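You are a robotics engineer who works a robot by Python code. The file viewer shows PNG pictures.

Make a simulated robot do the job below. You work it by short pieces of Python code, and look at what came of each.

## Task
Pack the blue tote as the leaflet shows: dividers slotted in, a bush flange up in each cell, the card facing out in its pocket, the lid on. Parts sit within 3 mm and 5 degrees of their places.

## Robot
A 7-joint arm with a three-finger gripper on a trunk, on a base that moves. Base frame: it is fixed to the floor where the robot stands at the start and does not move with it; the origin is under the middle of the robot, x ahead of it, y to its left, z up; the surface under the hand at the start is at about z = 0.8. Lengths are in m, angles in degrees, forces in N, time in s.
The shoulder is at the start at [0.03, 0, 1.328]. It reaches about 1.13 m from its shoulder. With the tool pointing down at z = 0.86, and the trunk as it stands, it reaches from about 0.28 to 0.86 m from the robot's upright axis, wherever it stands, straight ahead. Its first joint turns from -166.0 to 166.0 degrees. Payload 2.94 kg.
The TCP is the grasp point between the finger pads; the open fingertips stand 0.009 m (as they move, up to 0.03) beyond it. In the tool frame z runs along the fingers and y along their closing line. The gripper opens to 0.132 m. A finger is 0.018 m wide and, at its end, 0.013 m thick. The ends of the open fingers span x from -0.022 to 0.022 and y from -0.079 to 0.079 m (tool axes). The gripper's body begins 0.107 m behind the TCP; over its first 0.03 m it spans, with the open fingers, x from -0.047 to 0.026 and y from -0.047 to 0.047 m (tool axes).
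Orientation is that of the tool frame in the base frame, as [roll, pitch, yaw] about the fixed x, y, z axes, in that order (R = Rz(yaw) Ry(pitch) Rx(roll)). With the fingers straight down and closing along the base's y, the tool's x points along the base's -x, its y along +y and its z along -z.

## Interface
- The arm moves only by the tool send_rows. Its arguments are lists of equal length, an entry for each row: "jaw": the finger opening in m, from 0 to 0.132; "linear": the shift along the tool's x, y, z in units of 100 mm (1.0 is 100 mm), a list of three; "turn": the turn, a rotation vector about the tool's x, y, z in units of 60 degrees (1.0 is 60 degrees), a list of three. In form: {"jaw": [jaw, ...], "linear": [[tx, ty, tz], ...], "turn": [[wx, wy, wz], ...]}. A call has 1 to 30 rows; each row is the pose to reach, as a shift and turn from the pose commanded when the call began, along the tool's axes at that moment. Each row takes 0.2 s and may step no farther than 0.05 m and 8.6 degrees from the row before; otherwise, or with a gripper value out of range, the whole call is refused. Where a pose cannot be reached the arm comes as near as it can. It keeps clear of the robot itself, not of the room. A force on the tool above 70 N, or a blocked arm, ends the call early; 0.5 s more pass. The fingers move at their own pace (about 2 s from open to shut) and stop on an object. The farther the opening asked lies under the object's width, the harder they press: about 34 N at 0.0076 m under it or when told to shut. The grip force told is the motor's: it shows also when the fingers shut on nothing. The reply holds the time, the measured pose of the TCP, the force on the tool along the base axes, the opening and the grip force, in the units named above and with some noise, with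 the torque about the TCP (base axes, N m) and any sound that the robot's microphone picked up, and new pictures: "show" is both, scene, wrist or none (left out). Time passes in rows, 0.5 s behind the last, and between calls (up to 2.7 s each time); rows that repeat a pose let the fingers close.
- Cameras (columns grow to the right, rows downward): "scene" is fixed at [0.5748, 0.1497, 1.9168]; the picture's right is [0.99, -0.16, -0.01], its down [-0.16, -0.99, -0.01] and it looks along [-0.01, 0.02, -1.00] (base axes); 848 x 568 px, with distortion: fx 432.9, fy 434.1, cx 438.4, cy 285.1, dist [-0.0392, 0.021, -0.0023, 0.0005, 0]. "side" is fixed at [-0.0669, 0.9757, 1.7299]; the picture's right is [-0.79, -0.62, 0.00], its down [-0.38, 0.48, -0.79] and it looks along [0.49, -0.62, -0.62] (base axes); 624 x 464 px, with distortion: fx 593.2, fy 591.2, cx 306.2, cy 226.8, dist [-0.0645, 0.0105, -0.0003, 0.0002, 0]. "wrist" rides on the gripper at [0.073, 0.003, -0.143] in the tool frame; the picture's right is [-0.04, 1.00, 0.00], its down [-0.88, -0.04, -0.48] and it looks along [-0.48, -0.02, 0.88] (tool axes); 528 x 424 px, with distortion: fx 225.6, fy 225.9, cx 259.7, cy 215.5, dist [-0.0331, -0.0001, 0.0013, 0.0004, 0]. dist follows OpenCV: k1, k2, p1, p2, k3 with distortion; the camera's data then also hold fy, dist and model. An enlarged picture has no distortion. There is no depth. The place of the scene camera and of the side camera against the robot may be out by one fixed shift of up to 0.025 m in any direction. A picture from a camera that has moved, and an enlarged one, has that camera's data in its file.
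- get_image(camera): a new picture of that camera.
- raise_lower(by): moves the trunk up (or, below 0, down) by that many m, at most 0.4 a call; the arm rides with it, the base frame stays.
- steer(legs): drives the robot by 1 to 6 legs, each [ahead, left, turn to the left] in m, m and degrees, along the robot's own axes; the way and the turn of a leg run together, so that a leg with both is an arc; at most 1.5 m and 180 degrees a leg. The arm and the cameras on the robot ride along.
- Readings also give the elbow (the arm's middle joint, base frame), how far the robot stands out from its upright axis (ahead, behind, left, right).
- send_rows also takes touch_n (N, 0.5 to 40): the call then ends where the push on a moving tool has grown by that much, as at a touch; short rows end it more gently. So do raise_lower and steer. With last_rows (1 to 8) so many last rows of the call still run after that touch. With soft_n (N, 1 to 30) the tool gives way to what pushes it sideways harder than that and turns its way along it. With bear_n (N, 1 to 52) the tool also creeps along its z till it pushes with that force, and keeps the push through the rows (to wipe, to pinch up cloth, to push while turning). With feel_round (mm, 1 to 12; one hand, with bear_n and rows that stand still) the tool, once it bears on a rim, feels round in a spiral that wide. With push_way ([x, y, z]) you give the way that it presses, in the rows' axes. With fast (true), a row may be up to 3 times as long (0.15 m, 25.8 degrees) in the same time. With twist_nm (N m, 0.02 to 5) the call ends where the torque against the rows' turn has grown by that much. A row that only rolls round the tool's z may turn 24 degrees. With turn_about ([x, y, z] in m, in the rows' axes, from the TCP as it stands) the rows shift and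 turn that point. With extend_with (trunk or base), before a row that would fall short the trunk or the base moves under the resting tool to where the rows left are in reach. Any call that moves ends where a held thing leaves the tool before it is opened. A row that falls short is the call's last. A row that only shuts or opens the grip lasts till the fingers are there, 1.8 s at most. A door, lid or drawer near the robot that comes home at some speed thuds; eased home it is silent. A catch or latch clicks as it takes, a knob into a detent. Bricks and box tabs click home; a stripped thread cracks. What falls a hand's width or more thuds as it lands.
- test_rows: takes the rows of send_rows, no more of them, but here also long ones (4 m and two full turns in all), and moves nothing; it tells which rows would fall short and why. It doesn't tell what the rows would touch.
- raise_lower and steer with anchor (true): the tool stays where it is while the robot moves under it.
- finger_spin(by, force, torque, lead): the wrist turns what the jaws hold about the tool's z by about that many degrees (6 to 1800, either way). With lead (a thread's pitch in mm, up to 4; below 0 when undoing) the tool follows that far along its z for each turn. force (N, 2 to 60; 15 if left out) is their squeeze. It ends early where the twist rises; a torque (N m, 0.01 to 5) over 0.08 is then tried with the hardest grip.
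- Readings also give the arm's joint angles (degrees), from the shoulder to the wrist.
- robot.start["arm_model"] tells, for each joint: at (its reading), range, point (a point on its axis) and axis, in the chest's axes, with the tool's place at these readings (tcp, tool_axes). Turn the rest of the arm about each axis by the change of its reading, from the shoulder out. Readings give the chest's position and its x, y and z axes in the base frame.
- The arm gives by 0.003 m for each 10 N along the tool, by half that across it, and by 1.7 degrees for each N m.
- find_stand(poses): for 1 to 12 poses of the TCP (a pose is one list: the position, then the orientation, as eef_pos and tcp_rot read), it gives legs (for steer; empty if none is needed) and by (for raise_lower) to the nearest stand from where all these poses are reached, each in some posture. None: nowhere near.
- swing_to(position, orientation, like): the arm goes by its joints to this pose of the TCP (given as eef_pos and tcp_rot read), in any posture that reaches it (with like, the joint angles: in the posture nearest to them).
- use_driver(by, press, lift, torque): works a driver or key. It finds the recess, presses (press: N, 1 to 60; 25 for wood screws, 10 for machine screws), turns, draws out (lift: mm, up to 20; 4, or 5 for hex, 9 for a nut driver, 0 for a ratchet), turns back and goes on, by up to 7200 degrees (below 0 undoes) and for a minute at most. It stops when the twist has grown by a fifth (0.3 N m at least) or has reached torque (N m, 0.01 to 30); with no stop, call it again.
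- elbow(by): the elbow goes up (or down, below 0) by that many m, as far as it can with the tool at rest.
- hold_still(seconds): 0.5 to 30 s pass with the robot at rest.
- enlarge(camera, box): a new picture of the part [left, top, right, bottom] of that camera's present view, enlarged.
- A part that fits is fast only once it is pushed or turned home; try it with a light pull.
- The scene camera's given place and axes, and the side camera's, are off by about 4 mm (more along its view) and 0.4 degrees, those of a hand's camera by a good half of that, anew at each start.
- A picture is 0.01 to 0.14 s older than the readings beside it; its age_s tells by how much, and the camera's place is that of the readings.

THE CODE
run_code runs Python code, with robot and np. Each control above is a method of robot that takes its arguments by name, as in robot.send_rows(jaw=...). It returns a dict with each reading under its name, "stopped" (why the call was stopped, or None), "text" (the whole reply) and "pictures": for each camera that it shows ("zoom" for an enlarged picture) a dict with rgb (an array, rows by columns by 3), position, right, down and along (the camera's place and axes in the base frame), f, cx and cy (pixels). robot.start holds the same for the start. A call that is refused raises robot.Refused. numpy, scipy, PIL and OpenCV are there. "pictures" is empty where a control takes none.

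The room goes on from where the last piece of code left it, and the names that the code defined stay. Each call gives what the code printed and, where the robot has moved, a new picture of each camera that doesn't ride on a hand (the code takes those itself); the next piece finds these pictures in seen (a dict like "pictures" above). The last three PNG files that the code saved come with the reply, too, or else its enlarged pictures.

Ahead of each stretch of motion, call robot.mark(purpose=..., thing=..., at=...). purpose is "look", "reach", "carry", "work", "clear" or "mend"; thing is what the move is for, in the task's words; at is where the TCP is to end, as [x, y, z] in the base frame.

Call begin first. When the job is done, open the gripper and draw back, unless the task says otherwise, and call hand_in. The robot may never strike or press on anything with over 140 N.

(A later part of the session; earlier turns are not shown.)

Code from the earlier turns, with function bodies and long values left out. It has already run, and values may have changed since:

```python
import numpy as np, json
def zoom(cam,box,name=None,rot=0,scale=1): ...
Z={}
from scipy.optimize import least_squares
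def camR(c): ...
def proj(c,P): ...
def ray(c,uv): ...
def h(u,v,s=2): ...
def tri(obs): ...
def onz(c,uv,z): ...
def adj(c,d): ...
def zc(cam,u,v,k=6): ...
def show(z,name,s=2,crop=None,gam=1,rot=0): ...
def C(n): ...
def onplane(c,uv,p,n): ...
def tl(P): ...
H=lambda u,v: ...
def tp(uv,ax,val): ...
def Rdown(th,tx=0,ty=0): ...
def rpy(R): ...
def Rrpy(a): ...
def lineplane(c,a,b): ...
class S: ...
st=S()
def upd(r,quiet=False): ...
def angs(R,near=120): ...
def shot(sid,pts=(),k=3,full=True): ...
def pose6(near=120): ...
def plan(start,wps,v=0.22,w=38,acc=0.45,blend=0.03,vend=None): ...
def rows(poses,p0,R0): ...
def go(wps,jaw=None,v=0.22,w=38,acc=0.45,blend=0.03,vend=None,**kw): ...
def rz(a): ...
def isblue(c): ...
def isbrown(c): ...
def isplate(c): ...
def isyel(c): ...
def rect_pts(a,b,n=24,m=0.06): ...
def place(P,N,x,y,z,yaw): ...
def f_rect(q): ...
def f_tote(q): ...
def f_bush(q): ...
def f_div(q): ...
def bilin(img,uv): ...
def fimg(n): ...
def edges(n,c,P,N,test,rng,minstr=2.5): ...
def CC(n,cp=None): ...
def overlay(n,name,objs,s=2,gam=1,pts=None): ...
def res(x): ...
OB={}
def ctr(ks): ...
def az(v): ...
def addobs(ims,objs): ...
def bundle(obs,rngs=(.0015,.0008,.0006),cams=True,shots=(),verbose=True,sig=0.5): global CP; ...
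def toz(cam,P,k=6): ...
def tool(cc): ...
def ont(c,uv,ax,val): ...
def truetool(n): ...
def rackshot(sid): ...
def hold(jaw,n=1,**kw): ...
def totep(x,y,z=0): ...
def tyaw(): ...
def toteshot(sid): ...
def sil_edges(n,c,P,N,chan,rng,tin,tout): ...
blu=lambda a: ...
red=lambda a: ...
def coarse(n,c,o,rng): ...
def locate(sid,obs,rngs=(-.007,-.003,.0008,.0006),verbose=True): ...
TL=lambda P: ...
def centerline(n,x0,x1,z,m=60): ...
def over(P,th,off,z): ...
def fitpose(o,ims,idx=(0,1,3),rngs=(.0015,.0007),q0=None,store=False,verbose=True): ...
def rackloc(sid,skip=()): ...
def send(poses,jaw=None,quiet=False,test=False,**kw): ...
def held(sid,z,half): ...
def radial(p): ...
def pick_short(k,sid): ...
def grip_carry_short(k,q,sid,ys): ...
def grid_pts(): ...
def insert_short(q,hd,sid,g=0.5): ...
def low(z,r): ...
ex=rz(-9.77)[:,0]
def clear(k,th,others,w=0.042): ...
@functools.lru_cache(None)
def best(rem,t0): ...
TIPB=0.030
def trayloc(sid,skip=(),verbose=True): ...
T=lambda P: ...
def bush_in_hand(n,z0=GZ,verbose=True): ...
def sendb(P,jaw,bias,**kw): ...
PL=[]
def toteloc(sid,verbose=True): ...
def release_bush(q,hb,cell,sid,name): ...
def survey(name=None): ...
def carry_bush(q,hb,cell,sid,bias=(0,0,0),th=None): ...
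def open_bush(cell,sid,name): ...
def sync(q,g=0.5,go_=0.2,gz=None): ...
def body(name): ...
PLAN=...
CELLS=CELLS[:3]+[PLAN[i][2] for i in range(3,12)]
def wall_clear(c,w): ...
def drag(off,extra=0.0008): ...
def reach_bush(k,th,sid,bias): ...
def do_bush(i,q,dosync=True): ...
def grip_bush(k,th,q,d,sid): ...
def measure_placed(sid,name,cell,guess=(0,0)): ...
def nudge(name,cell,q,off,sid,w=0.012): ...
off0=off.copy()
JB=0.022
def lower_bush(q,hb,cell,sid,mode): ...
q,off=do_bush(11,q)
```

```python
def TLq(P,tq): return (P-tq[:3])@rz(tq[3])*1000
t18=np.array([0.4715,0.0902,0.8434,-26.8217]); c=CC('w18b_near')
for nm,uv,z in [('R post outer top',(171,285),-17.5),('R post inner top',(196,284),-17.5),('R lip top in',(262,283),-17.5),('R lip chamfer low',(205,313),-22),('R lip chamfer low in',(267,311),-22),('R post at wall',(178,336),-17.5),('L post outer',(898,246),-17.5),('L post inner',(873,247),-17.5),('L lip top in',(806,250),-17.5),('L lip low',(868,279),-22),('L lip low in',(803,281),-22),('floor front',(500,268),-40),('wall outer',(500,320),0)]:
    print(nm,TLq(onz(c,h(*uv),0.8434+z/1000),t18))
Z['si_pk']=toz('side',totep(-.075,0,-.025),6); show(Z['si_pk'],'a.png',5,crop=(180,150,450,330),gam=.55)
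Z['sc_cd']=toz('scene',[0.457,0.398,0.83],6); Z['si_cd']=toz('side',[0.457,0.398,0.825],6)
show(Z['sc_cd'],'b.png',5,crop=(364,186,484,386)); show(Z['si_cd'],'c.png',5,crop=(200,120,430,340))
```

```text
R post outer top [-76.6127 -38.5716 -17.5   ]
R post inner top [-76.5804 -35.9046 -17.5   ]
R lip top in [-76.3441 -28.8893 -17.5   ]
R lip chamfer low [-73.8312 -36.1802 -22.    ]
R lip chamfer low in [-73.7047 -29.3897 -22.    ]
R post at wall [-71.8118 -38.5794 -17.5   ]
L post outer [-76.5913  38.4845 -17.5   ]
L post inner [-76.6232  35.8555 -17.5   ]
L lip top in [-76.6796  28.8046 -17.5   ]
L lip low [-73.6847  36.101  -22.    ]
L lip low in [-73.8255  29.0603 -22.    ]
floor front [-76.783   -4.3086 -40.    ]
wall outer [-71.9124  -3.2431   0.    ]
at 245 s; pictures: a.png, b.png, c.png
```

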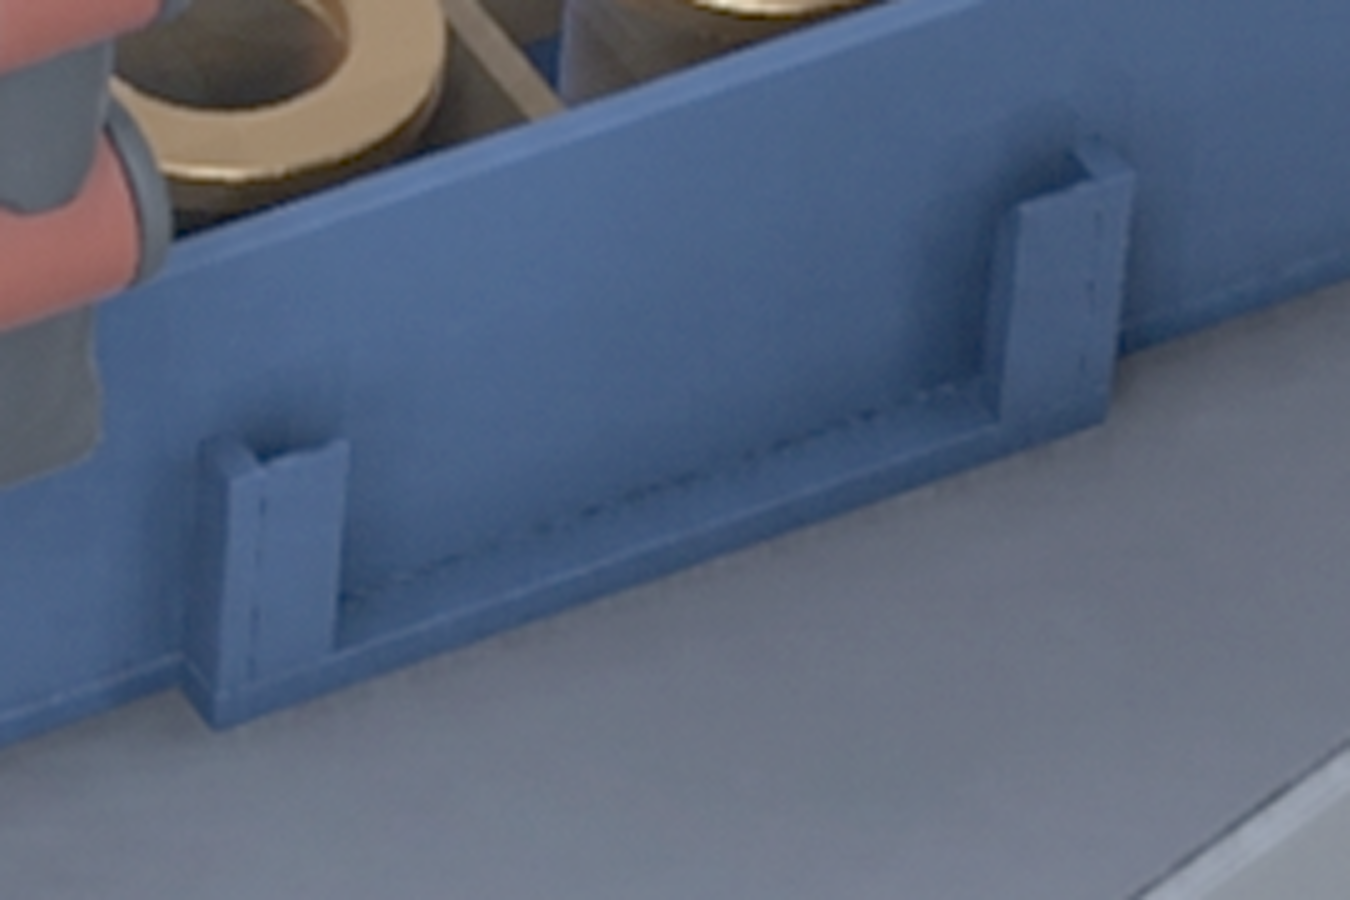

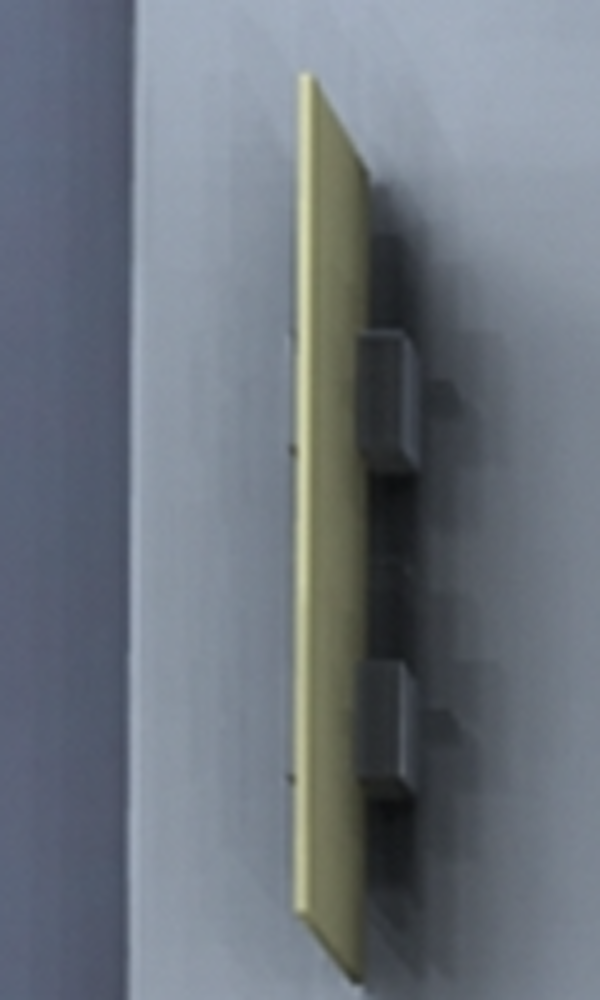

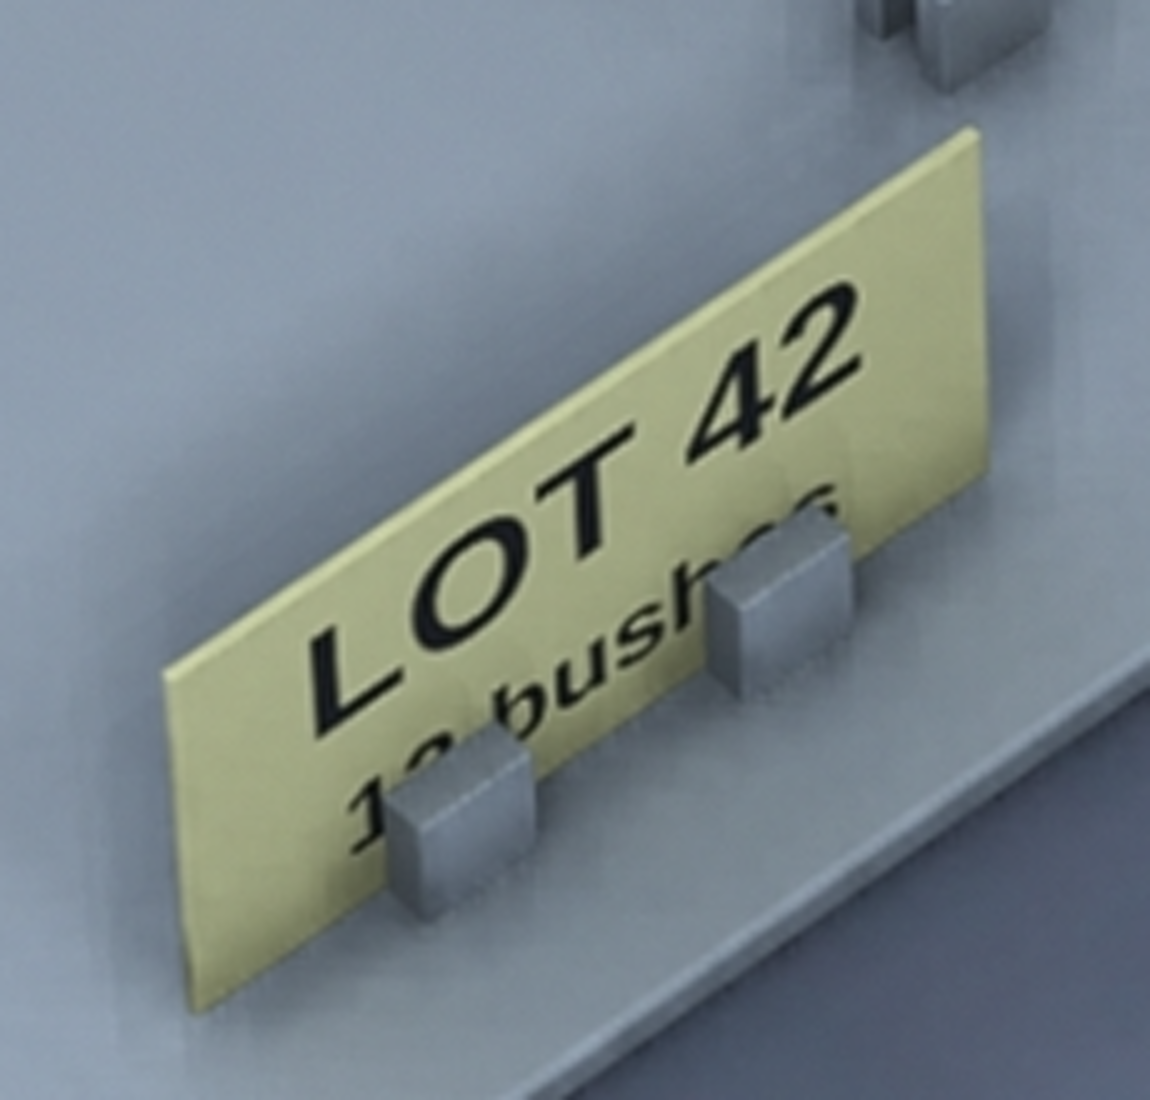

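```python
a=lambda u,v:np.array([364,186])+h(u,v,5); b=lambda u,v:np.array([200,120])+h(u,v,5)
cs,ci=CC('sc_cd'),CC('si_cd')
A,e1=tri([(cs,a(305,73)),(ci,b(167,675))]); Bc,e2=tri([(cs,a(301,912)),(ci,b(975,127))])
print(A,Bc,e1,e2,np.linalg.norm(A-Bc),az(A-Bc))
lo1=onz(ci,b(201,1016),0.8034); lo2=onz(ci,b(989,469),0.8034); print('bottom front face minus top centre, across:',(lo1-A)@ex*1000,(lo2-Bc)@ex*1000, 'len',np.linalg.norm(lo1-lo2))
print('thickness',np.linalg.norm(onz(cs,a(298,500),.838)-onz(cs,a(311,500),.838)))
CD=(A+Bc)/2; cth=az(A-Bc); TIPC=0.0263
# bring the hand's tilt estimate up to date
e=q-st.c; st.c=st.c+e*[.6,.6,.6,.5,0,0]; st.c[4:]=[-0.45,0.08]; print(st.c,q)
tgt=np.r_[CD[:2],CD[2]+TIPC-0.0065,cth,0,0]; up=st.c.copy(); up[2]=0.90; mid=tgt.copy(); mid[2]=0.90
robot.mark(purpose='reach',thing='card',at=[float(x) for x in tgt[:3]])
P=plan(st.c,[up,mid,tgt],blend=[(0.018,0.06),(0.06,0.022)],acc=0.3,vend=0.08,w=41)
send(P,[st.jaw]*2+[0.016]*(len(P)-2))
survey('c.png')
shot('w50',full=False)
for i,(u,v,kk) in enumerate([(260,130,2.2),(390,130,2.),(380,240,2.),(258,180,4)]): Z[f'w50_{i}']=zc('wrist',u,v,kk)
q=locate('w50',[(f'w50_{i}','plate') for i in range(3)],rngs=(.003,.0012,.0006)); print('card in tool',(CD-q[:3])@Rdown(*q[3:])*1000)
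overlay('w50_0','a.png',['plate'],pts=[A,Bc,CD]); overlay('w50_3','b.png',['plate'],pts=[A,Bc,CD])
```

```text
[0.4628 0.4315 0.8381] [0.451  0.3626 0.8381] [np.float64(0.07259698198549515), np.float64(0.07259698198542945)] [np.float64(0.02766167532626759), np.float64(0.02766167532628823)] 0.06981832432017744 80.27003320755006
bottom front face minus top centre, across: 0.003048863110604034 0.0790545916876498 len 0.06956339781743885
thickness 0.0010803024744849405
[ 0.4596  0.1726  0.8746 63.2569 -0.45    0.08  ] [ 0.4597  0.1726  0.8745 63.2326 -0.2888  0.0611]
t 248.4 p [0.4532, 0.3952, 0.8577] ang [80.7  0.1 -0.1] F [0.2, 0.8, -0.2] T [-0.02, -0.01, -0.01] w 0.0159 gf 0.1 stop None ["joints allow a turn about the tool's z of: [50.0, -360.0]"]
tote n 384 med 0.18 q [  0.4715   0.0908   0.8434 -26.7464   0.0718   0.0946   0.0028] delta [ 0.     -0.     -0.0071]
   b10 off [-1.63 -0.82] 1.82 z -3.95
   b11 off [0.62 1.05] 1.22 z -3.96
   b12 off [0.2  0.61] 0.64 z -3.89
   b13 off [-0.31 -0.33] 0.45 z -3.77
   b03 off [0.47 1.32] 1.4 z -3.85
   b02 off [-0.12  0.13] 0.18 z -3.81
   b01 off [-0.22  1.54] 1.56 z -3.87
   b00 off [1.67 0.74] 1.82 z -3.75
   b21 off [-0.87 -0.12] 0.88 z -3.83
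   b20 off [1.03 0.23] 1.06 z -3.79
   b22 off [-0.63 -0.57] 0.85 z -3.78
   b23 off [-0.46  1.59] 1.66 z -3.72
w50 n 92 med px 0.04 corr [ 0.0006  0.0009  0.001  -0.0014  0.0003  0.0009] 
   true [ 0.4569  0.3966  0.8576 80.402   0.174  -0.117 ] cmd [ 0.4569  0.3971  0.8579 80.27    0.      0.    ]
card in tool [ 0.4531 -0.0803 19.5229]
at 248 s; pictures: scene, side, c.png, a.png, b.png
```

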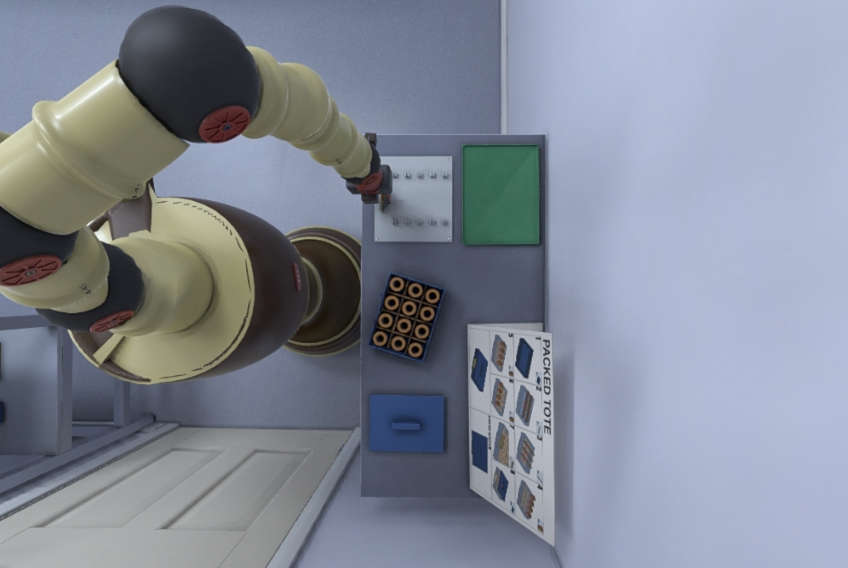

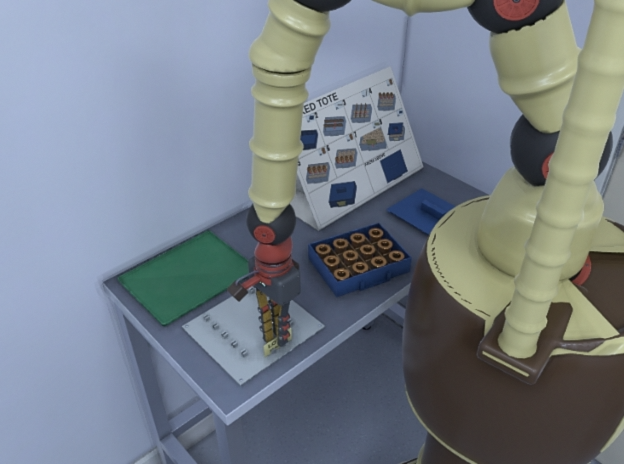

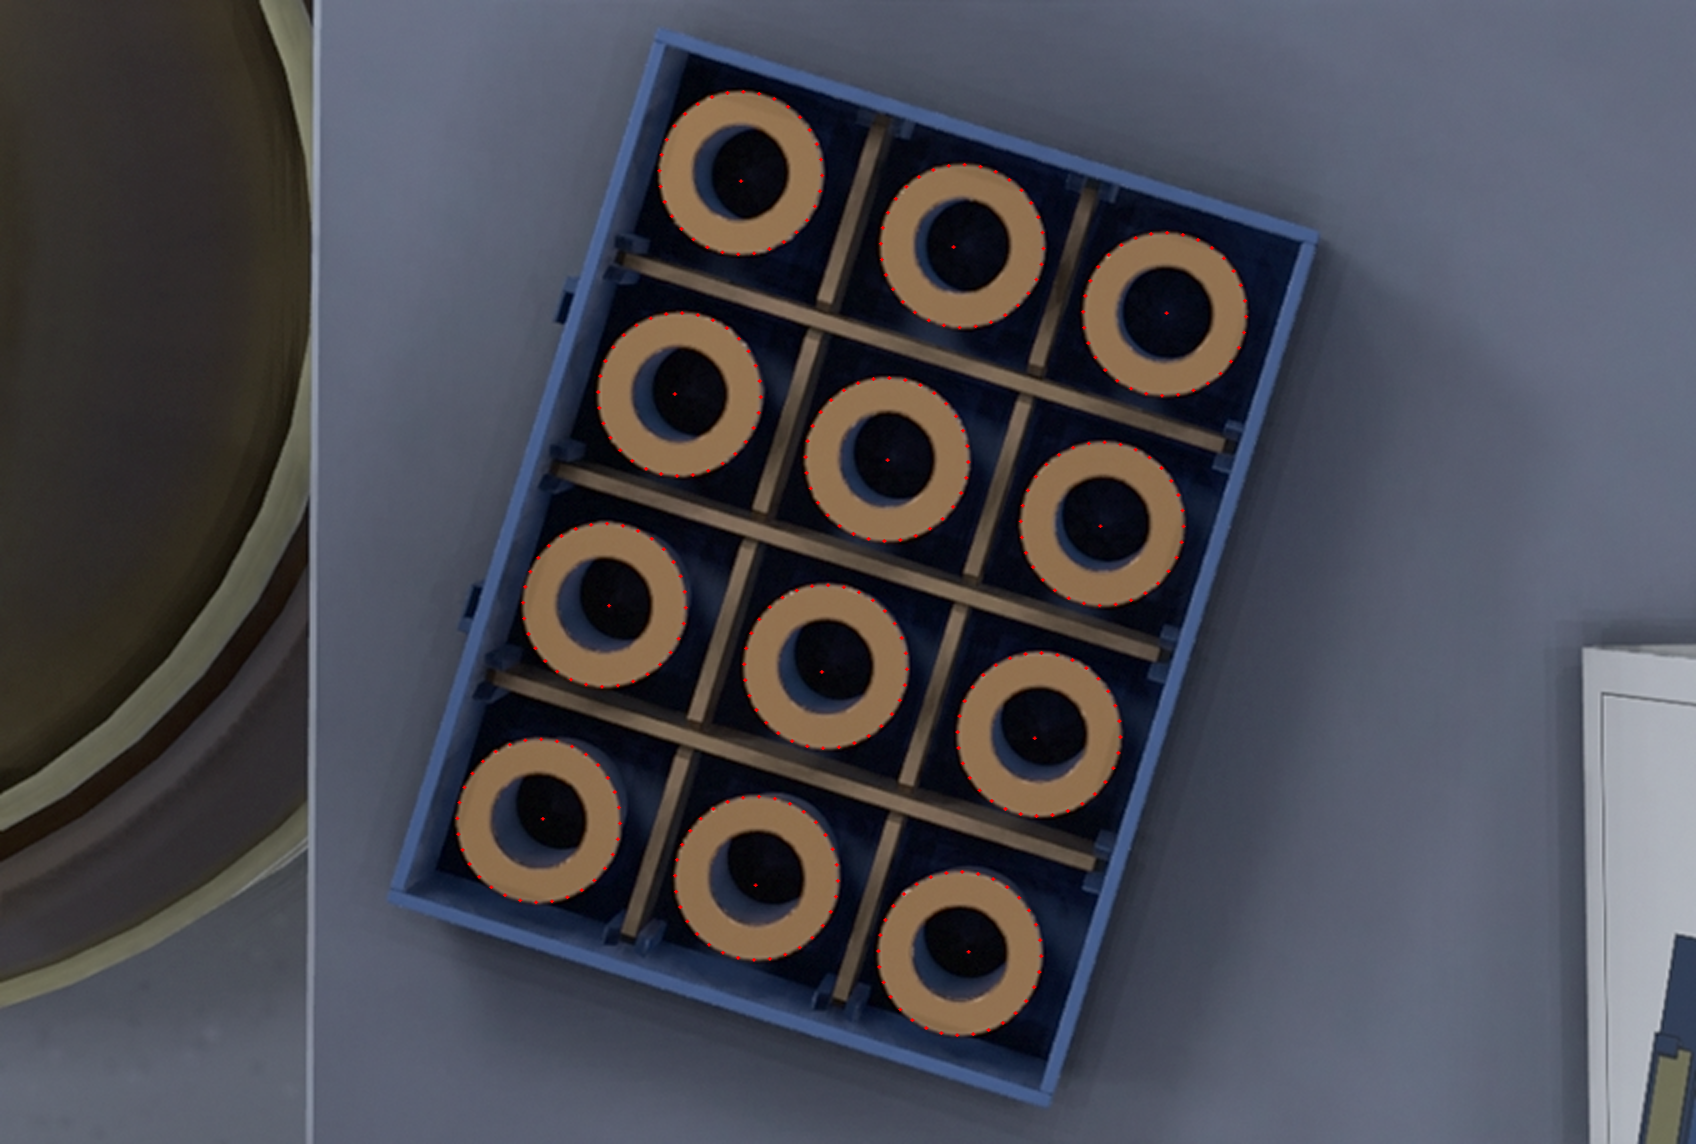

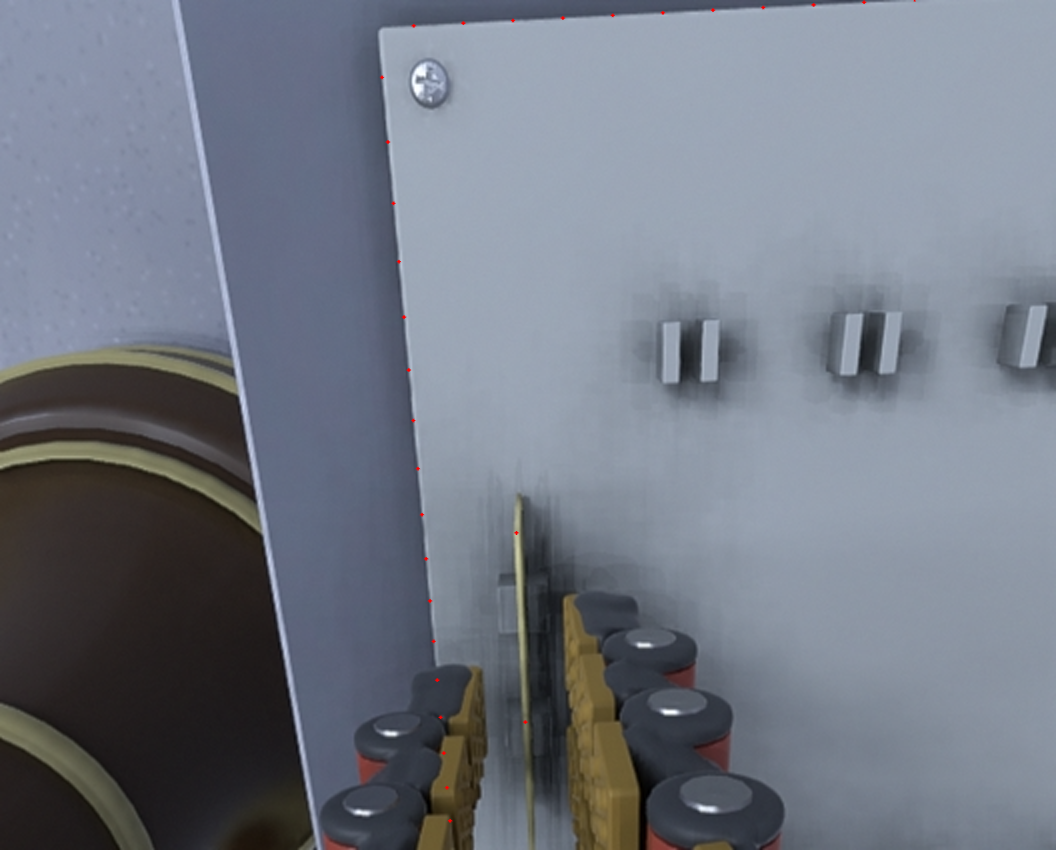

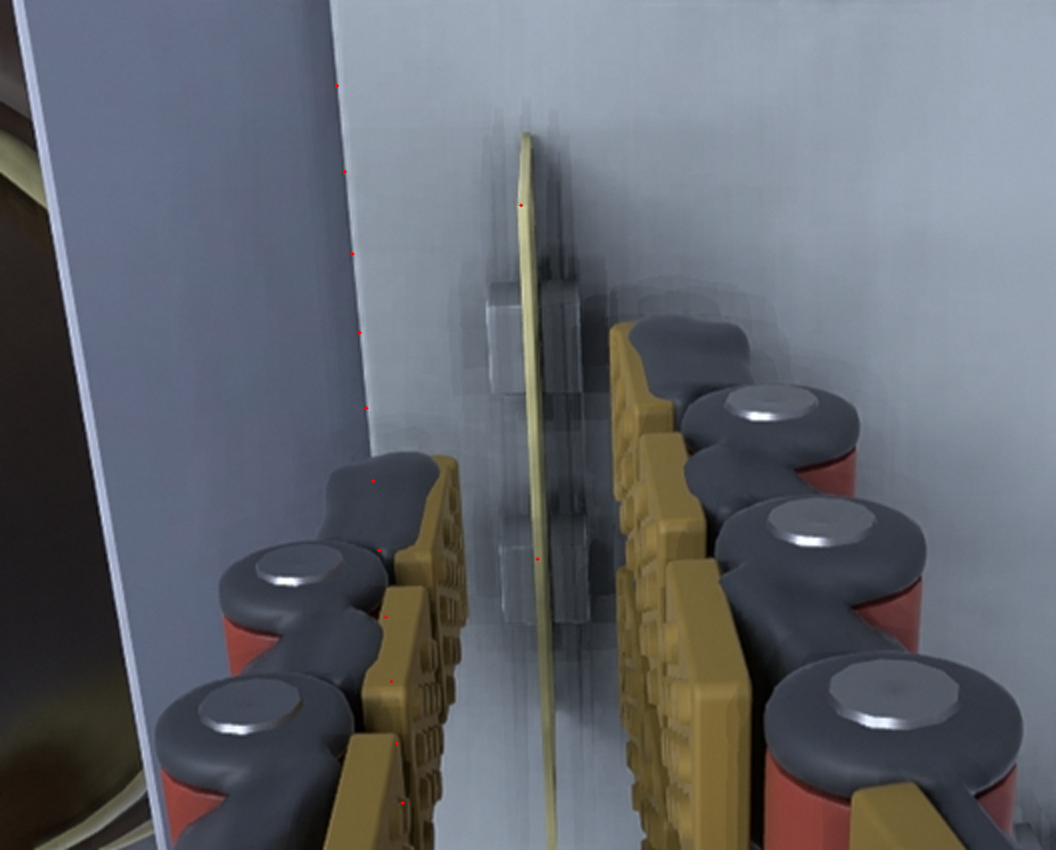

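```python
import inspect
robot.mark(purpose='reach',thing='card',at=[0.457,0.397,0.858])
r=hold(0.0)
print(r['text'])
shot('w60',full=True)
Z['w60_0']=zc('wrist',260,215,3)
show(Z['w60_0'],'a.png',1)
show(Z['w60_all'],'b.png',1)
```

```text
t 249.1 p [0.4529, 0.3951, 0.8579] ang [80.7 -0.3 -0.1] F [0.7, 1.2, 0.2] T [0.03, 0.02, -0.01] w 0.0009 gf 15.2 stop None ['mean force: [-0.15, 0.22, 0.08]', "joints allow a turn about the tool's z of: [50.0, -360.0]"]
time: 249.1
eef_pos: [0.4529, 0.3951, 0.8579]
tcp_rot: [179.7, 0.1, 80.7]
force: [0.7, 1.2, 0.2]
mean force: [-0.15, 0.22, 0.08]
wrist_torque: [0.03, 0.02, -0.01]
grip_width: 0.0009
grip_force: 15.2
joint angles: [-25.4, 25.3, 52.1, 96.7, -2.4, 5.5, 126.8]
elbow: [0.3762, 0.356, 1.534]
joints allow a turn about the tool's z of: [50.0, -360.0]
trunk travel left (down, up): [-0.391, 0.149]
robot x, y, heading: [0.0479, 0.2209, -0.4]
stands out: [0.461, 0.287, 0.278, 0.27]
chest position: [0.0549, 0.223, 1.323]
chest axes: [[1.0, -0.0037, -0.0041], [0.0037, 1.0, -0.0026], [0.0041, 0.0026, 1.0]]
at 249 s; pictures: scene, side, a.png, b.png
```

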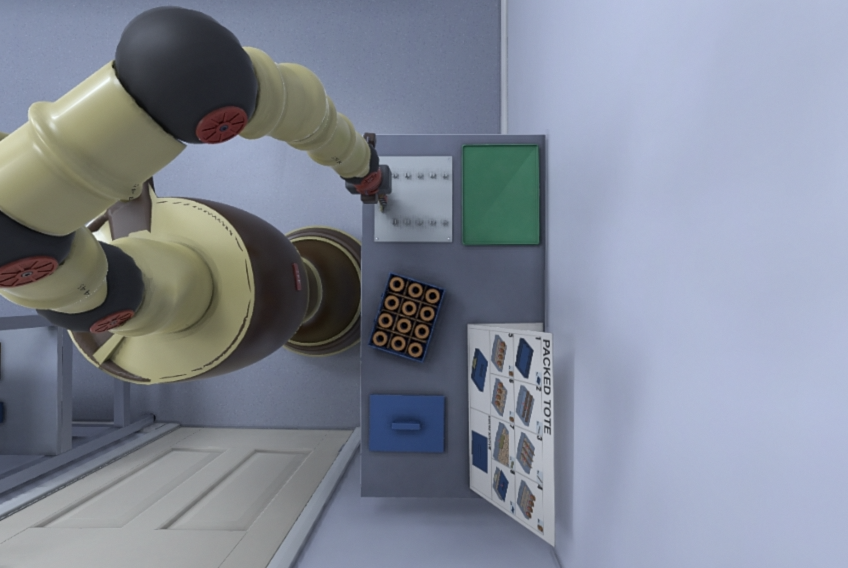

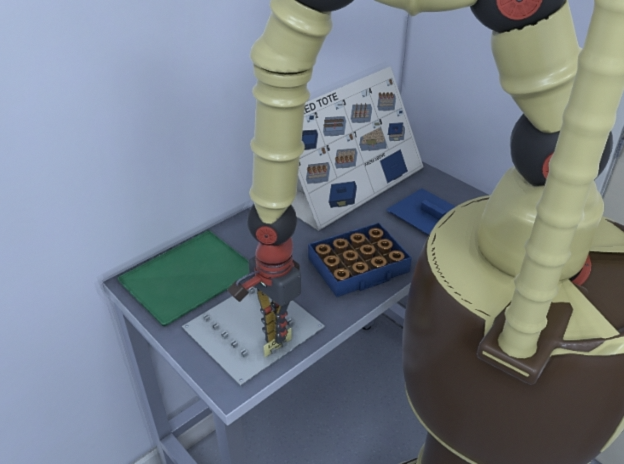

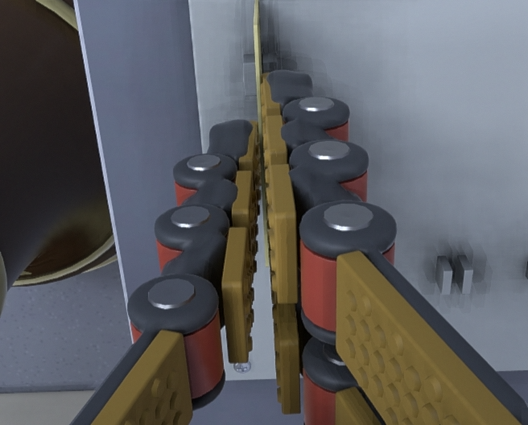

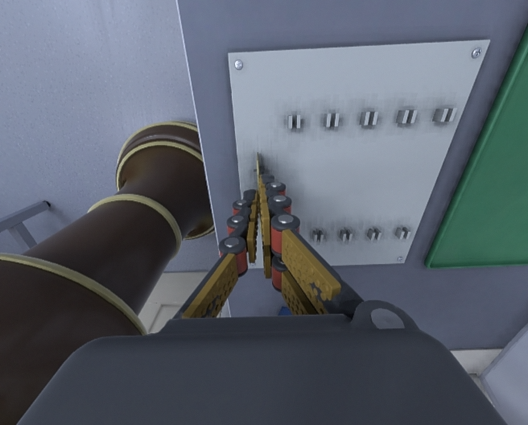

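```python
Z['w60_1']=zc('wrist',258,175,6)
P=totep(-0.0755,0,0); th=tyaw()+90
tgt=over(P,th,(0.00045,0.0),OB['tote']['q'][2]+0.004+0.0543)
up=st.c.copy(); up[2]=0.925
mid=tgt.copy(); mid[2]=0.93
poses=plan(st.c,[up,mid,tgt],blend=[(0.02,0.06),(0.06,0.022)],acc=0.3,vend=0.1,w=41)
print(tgt,len(poses)); print(np.round(poses,4))
print(send(poses,test=True))
show(Z['w60_1'],'a.png',1)
```

```text
[ 0.4038  0.1243  0.9017 63.2536  0.      0.    ] 16
[[ 0.4569  0.3971  0.8634 80.27    0.      0.    ]
 [ 0.4569  0.3971  0.8797 80.27    0.      0.    ]
 [ 0.4568  0.3969  0.907  80.2601  0.      0.    ]
 [ 0.4508  0.3659  0.9241 78.3257  0.      0.    ]
 [ 0.4429  0.3253  0.9263 75.7921  0.      0.    ]
 [ 0.4356  0.2878  0.927  73.4518  0.      0.    ]
 [ 0.429   0.2538  0.9276 71.3344  0.      0.    ]
 [ 0.4231  0.2235  0.9282 69.4399  0.      0.    ]
 [ 0.4179  0.1967  0.9287 67.7682  0.      0.    ]
 [ 0.4134  0.1735  0.9289 66.3194  0.      0.    ]
 [ 0.4096  0.1539  0.9276 65.0968  0.      0.    ]
 [ 0.4065  0.1382  0.9239 64.1211  0.      0.    ]
 [ 0.4045  0.1277  0.9172 63.4665  0.      0.    ]
 [ 0.4038  0.1244  0.909  63.2558  0.      0.    ]
 [ 0.4038  0.1243  0.9035 63.2536  0.      0.    ]
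 [ 0.4038  0.1243  0.9017 63.2536  0.      0.    ]]
every row is in reach
at 249 s; pictures: scene, side, a.png
```

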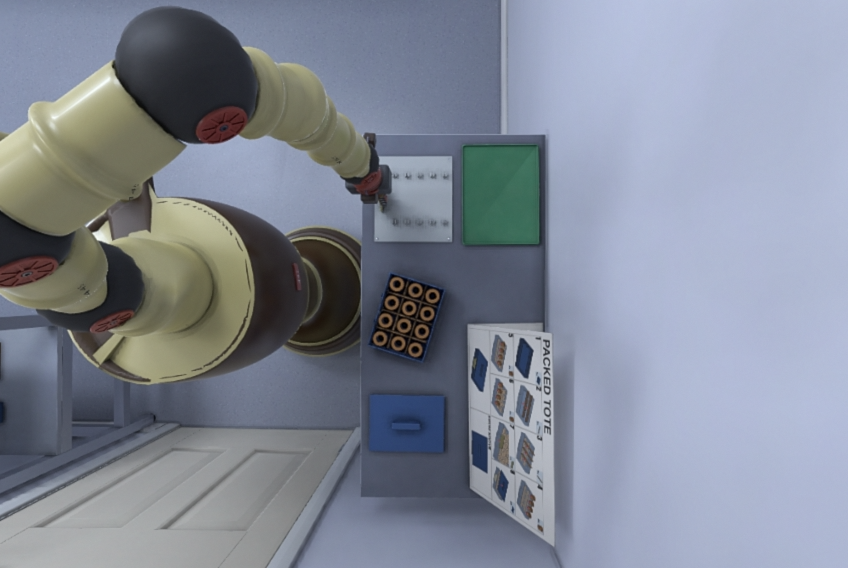

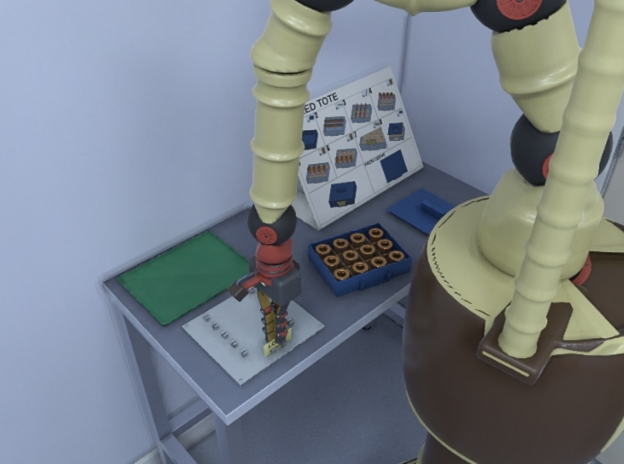

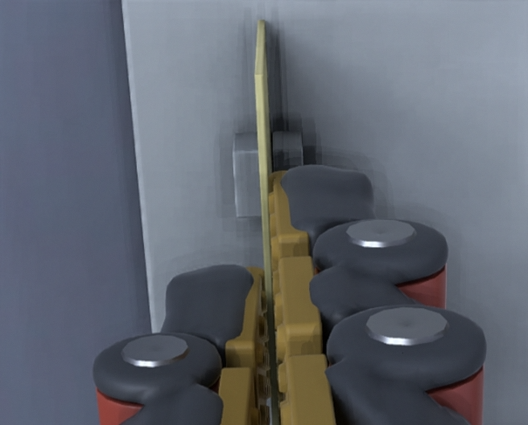

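```python
robot.mark(purpose='carry',thing='card',at=[float(x) for x in tgt[:3]])
r=send(poses)
q=toteloc('w61')
Z['w61_5']=zc('wrist',258,175,6)
print(TL(q[:3]))
show(Z['w61_4'],'a.png',1.5); show(Z['w61_5'],'b.png',1.5)
z=toz('side',totep(-0.073,0,-0.005),6); Z['si_c1']=z; show(z,'c.png',1.5)
```

```text
t 253.3 p [0.4025, 0.1216, 0.9002] ang [63.6 -0.   0.2] F [-0.5, -0.6, -0.3] T [-0.03, -0.01, 0.0] w 0.0009 gf 29.1 stop None ["joints allow a turn about the tool's z of: [230.0, -360.0]"]
w61 n 852 med px 0.19 corr [-0.0021  0.0024 -0.0005  0.0001  0.0016  0.0009] 
   true [ 0.403   0.1243  0.9007 63.2664 -0.0157  0.1658] cmd [ 0.4038  0.1243  0.9017 63.2536  0.      0.    ]
[-76.1848  -0.8644  57.2819]
at 253 s; pictures: scene, side, a.png, b.png, c.png
```

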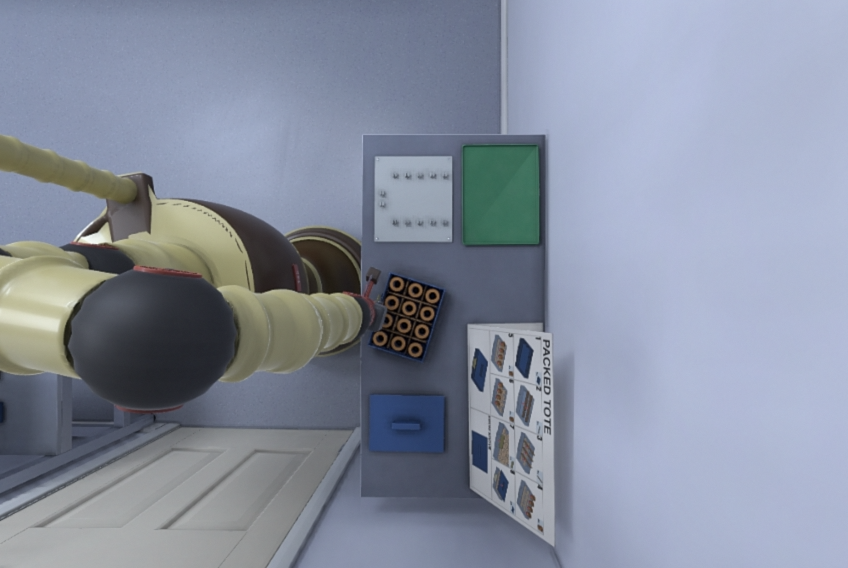

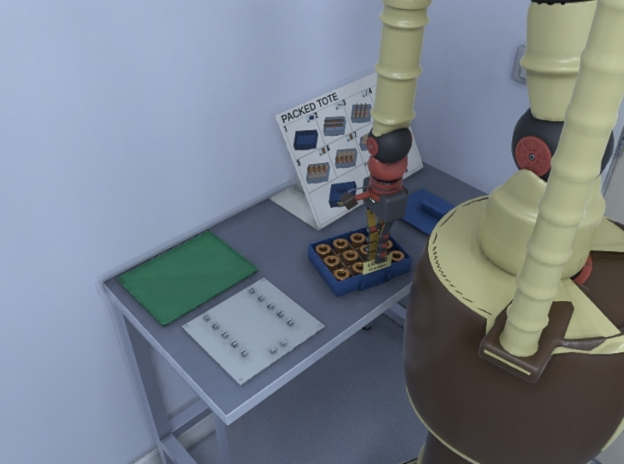

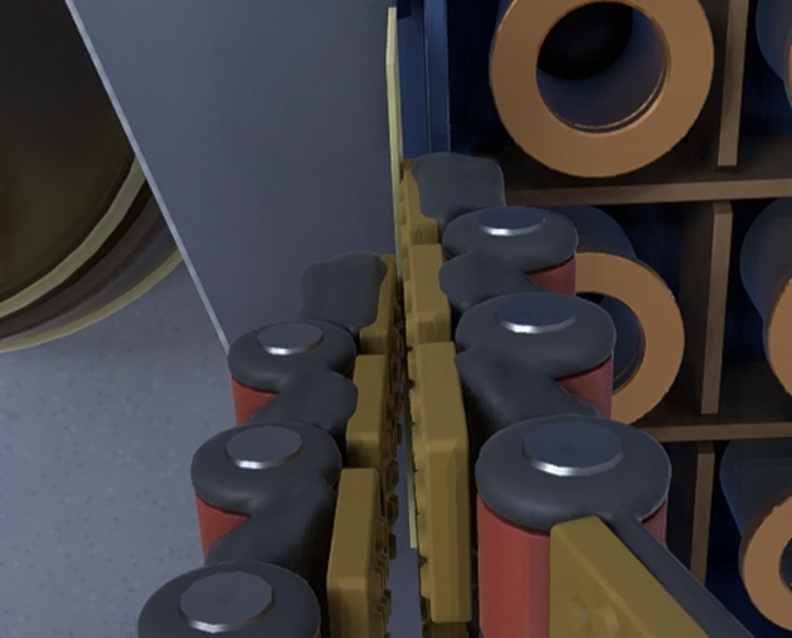

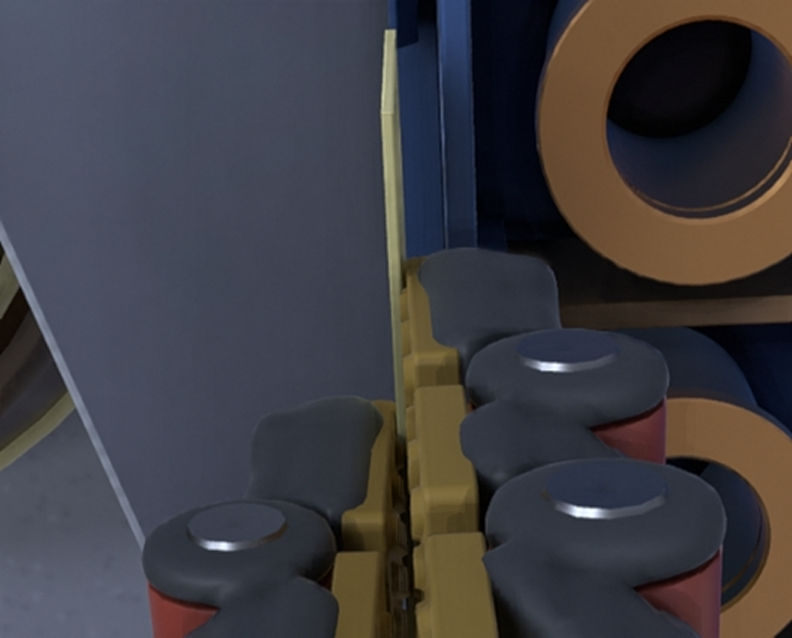

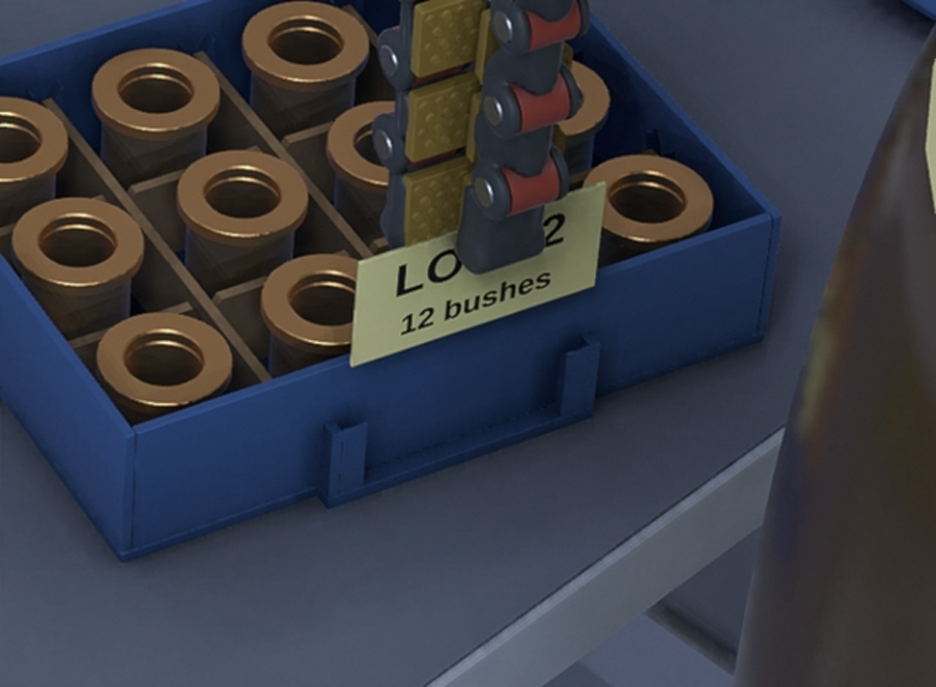

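```python
print(CD, cth)
Z['w61_6']=zc('wrist',258,140,6)
show(Z['w61_6'],'a.png',2,gam=0.6)
```

```text
[0.4569 0.3971 0.8381] 80.27003320755006
at 253 s; pictures: a.png
```

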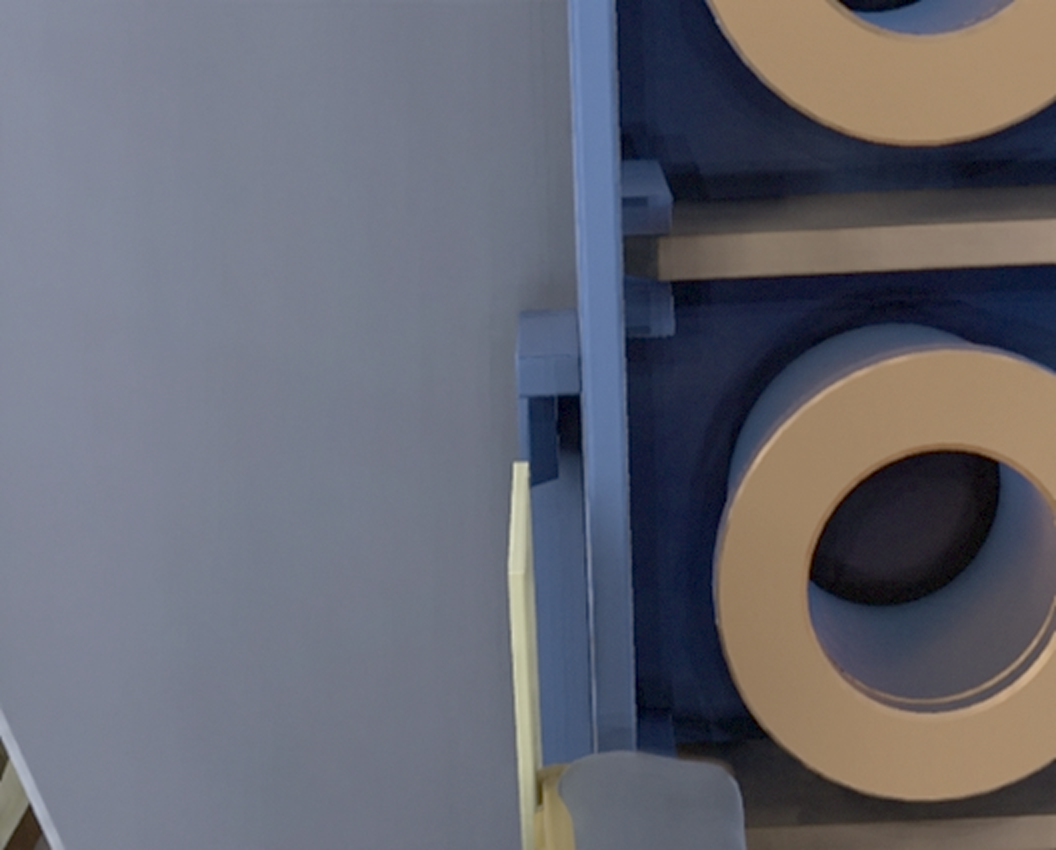

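```python
cw=CC('w61_6'); cs=CC('si_c1')
# refine side-camera offset locally with the tote edges
def sideloc(n,objs):
    x=np.zeros(2)
    P_,E_,N_=[],[],[]
    for o in objs:
        P,N=OB[o]['f'](OB[o]['q']); i,e,nn=edges(n,CC(n),P,N,OB[o]['test'],0.0012)
        if len(i): P_.append(P[i]);E_.append(e);N_.append(nn)
    P_,E_,N_=map(np.concatenate,(P_,E_,N_))
    s=least_squares(lambda x:np.sum((proj(CC(n),P_)+x-E_)*N_,1)/0.5,x,loss='cauchy')
    return s.x,len(P_),np.median(np.abs(s.fun))*.5
dx,n_,m_=sideloc('si_c1',['tote']+PL); print(dx,n_,m_)
pb,e=tri([(cw,h(521,462)),(cs,h(351,366,1.5)-dx)]); print('near bottom',TL(pb),e)
pt,e=tri([(cw,h(517,572)),(cs,h(358,260,1.5)-dx)]); print('near top',TL(pt),e)
p,R=truetool('w61_6')
print('tool',R.T@(pb-p)*1000,R.T@(pt-p)*1000)
n=R[:,1]
for uv in [(351,366),(358,260),(607,182),(596,285)]:
    X=onplane(cs,h(*uv,1.5)-dx,pb,n); print(uv,TL(X),R.T@(X-p)*1000)
# post
zt=OB['tote']['q'][2]
for uv in [(520,396),(579,395),(520,355),(556,397)]:
    print(uv,TL(onz(cw,h(*uv),zt-0.0175)))
for uv in [(581,395),(626,395)]:
    print(uv,TL(onz(cw,h(*uv),zt)))
```

```text
[0.3111 0.1537] 323 0.1842603611868552
near bottom [-76.229   34.6724   3.5228] [np.float64(0.017443621557391587), np.float64(0.017443621557362374)]
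near top [-76.1535  34.7606  38.3851] [np.float64(0.06274694263943248), np.float64(0.06274694263959885)]
tool [35.3811 -0.0511 53.8617] [35.5701  0.034  18.9998]
(351, 366) [-76.229   34.6523   3.5184] [35.361  -0.0511 53.866 ]
(358, 260) [-76.2386  34.8863  38.4849] [35.6962 -0.0511 18.9003]
(607, 182) [-76.2225 -35.7378  36.9028] [-34.9323  -0.0511  20.2781]
(596, 285) [-76.2131 -35.9002   2.7381] [-35.1935  -0.0511  54.4421]
(520, 396) [-76.4184  35.8308 -17.5   ]
(579, 395) [-71.7905  35.7045 -17.5   ]
(520, 355) [-76.2703  38.8834 -17.5   ]
(556, 397) [-73.5995  35.633  -17.5   ]
(581, 395) [-71.7287  38.5271   0.    ]
(626, 395) [-68.4827  38.3859   0.    ]
at 253 s; pictures: none, as the robot has not moved
```

```python
sync(q)
COFF=(0.00038,-0.00005); CB=0.0541
zt=OB['tote']['q'][2]
tgt=over(totep(-0.0736,-0.0001,0),tyaw()+90,COFF,zt-0.0145+CB)
robot.mark(purpose='carry',thing='card',at=[float(x) for x in tgt[:3]])
r=go([tgt],v=0.04,acc=0.1,touch_n=5)
q=toteloc('w62')
Z['w62_6']=zc('wrist',258,145,6)
print(TL(q[:3]))
show(Z['w62_6'],'a.png',2,gam=0.6)
z=toz('side',totep(-0.073,0,-0.005),6); Z['si_c2']=z; show(z,'c.png',1.5,gam=0.8)
```

```text
t 254.7 p [0.4054, 0.1211, 0.881] ang [63.7  0.   0.2] F [0.2, -0.2, 1.0] T [0.0, -0.01, 0.0] w 0.0009 gf 29.7 stop None ["joints allow a turn about the tool's z of: [230.0, -360.0]"]
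w62 n 790 med px 0.22 corr [-0.0014  0.0035  0.0013 -0.0007 -0.0004 -0.0001] 
   true [ 0.4058  0.124   0.8817 63.3027  0.0492  0.1932] cmd [ 0.4056  0.1234  0.883  63.2536  0.      0.    ]
[-73.5825   0.1041  38.2668]
at 255 s; pictures: scene, side, a.png, c.png
```

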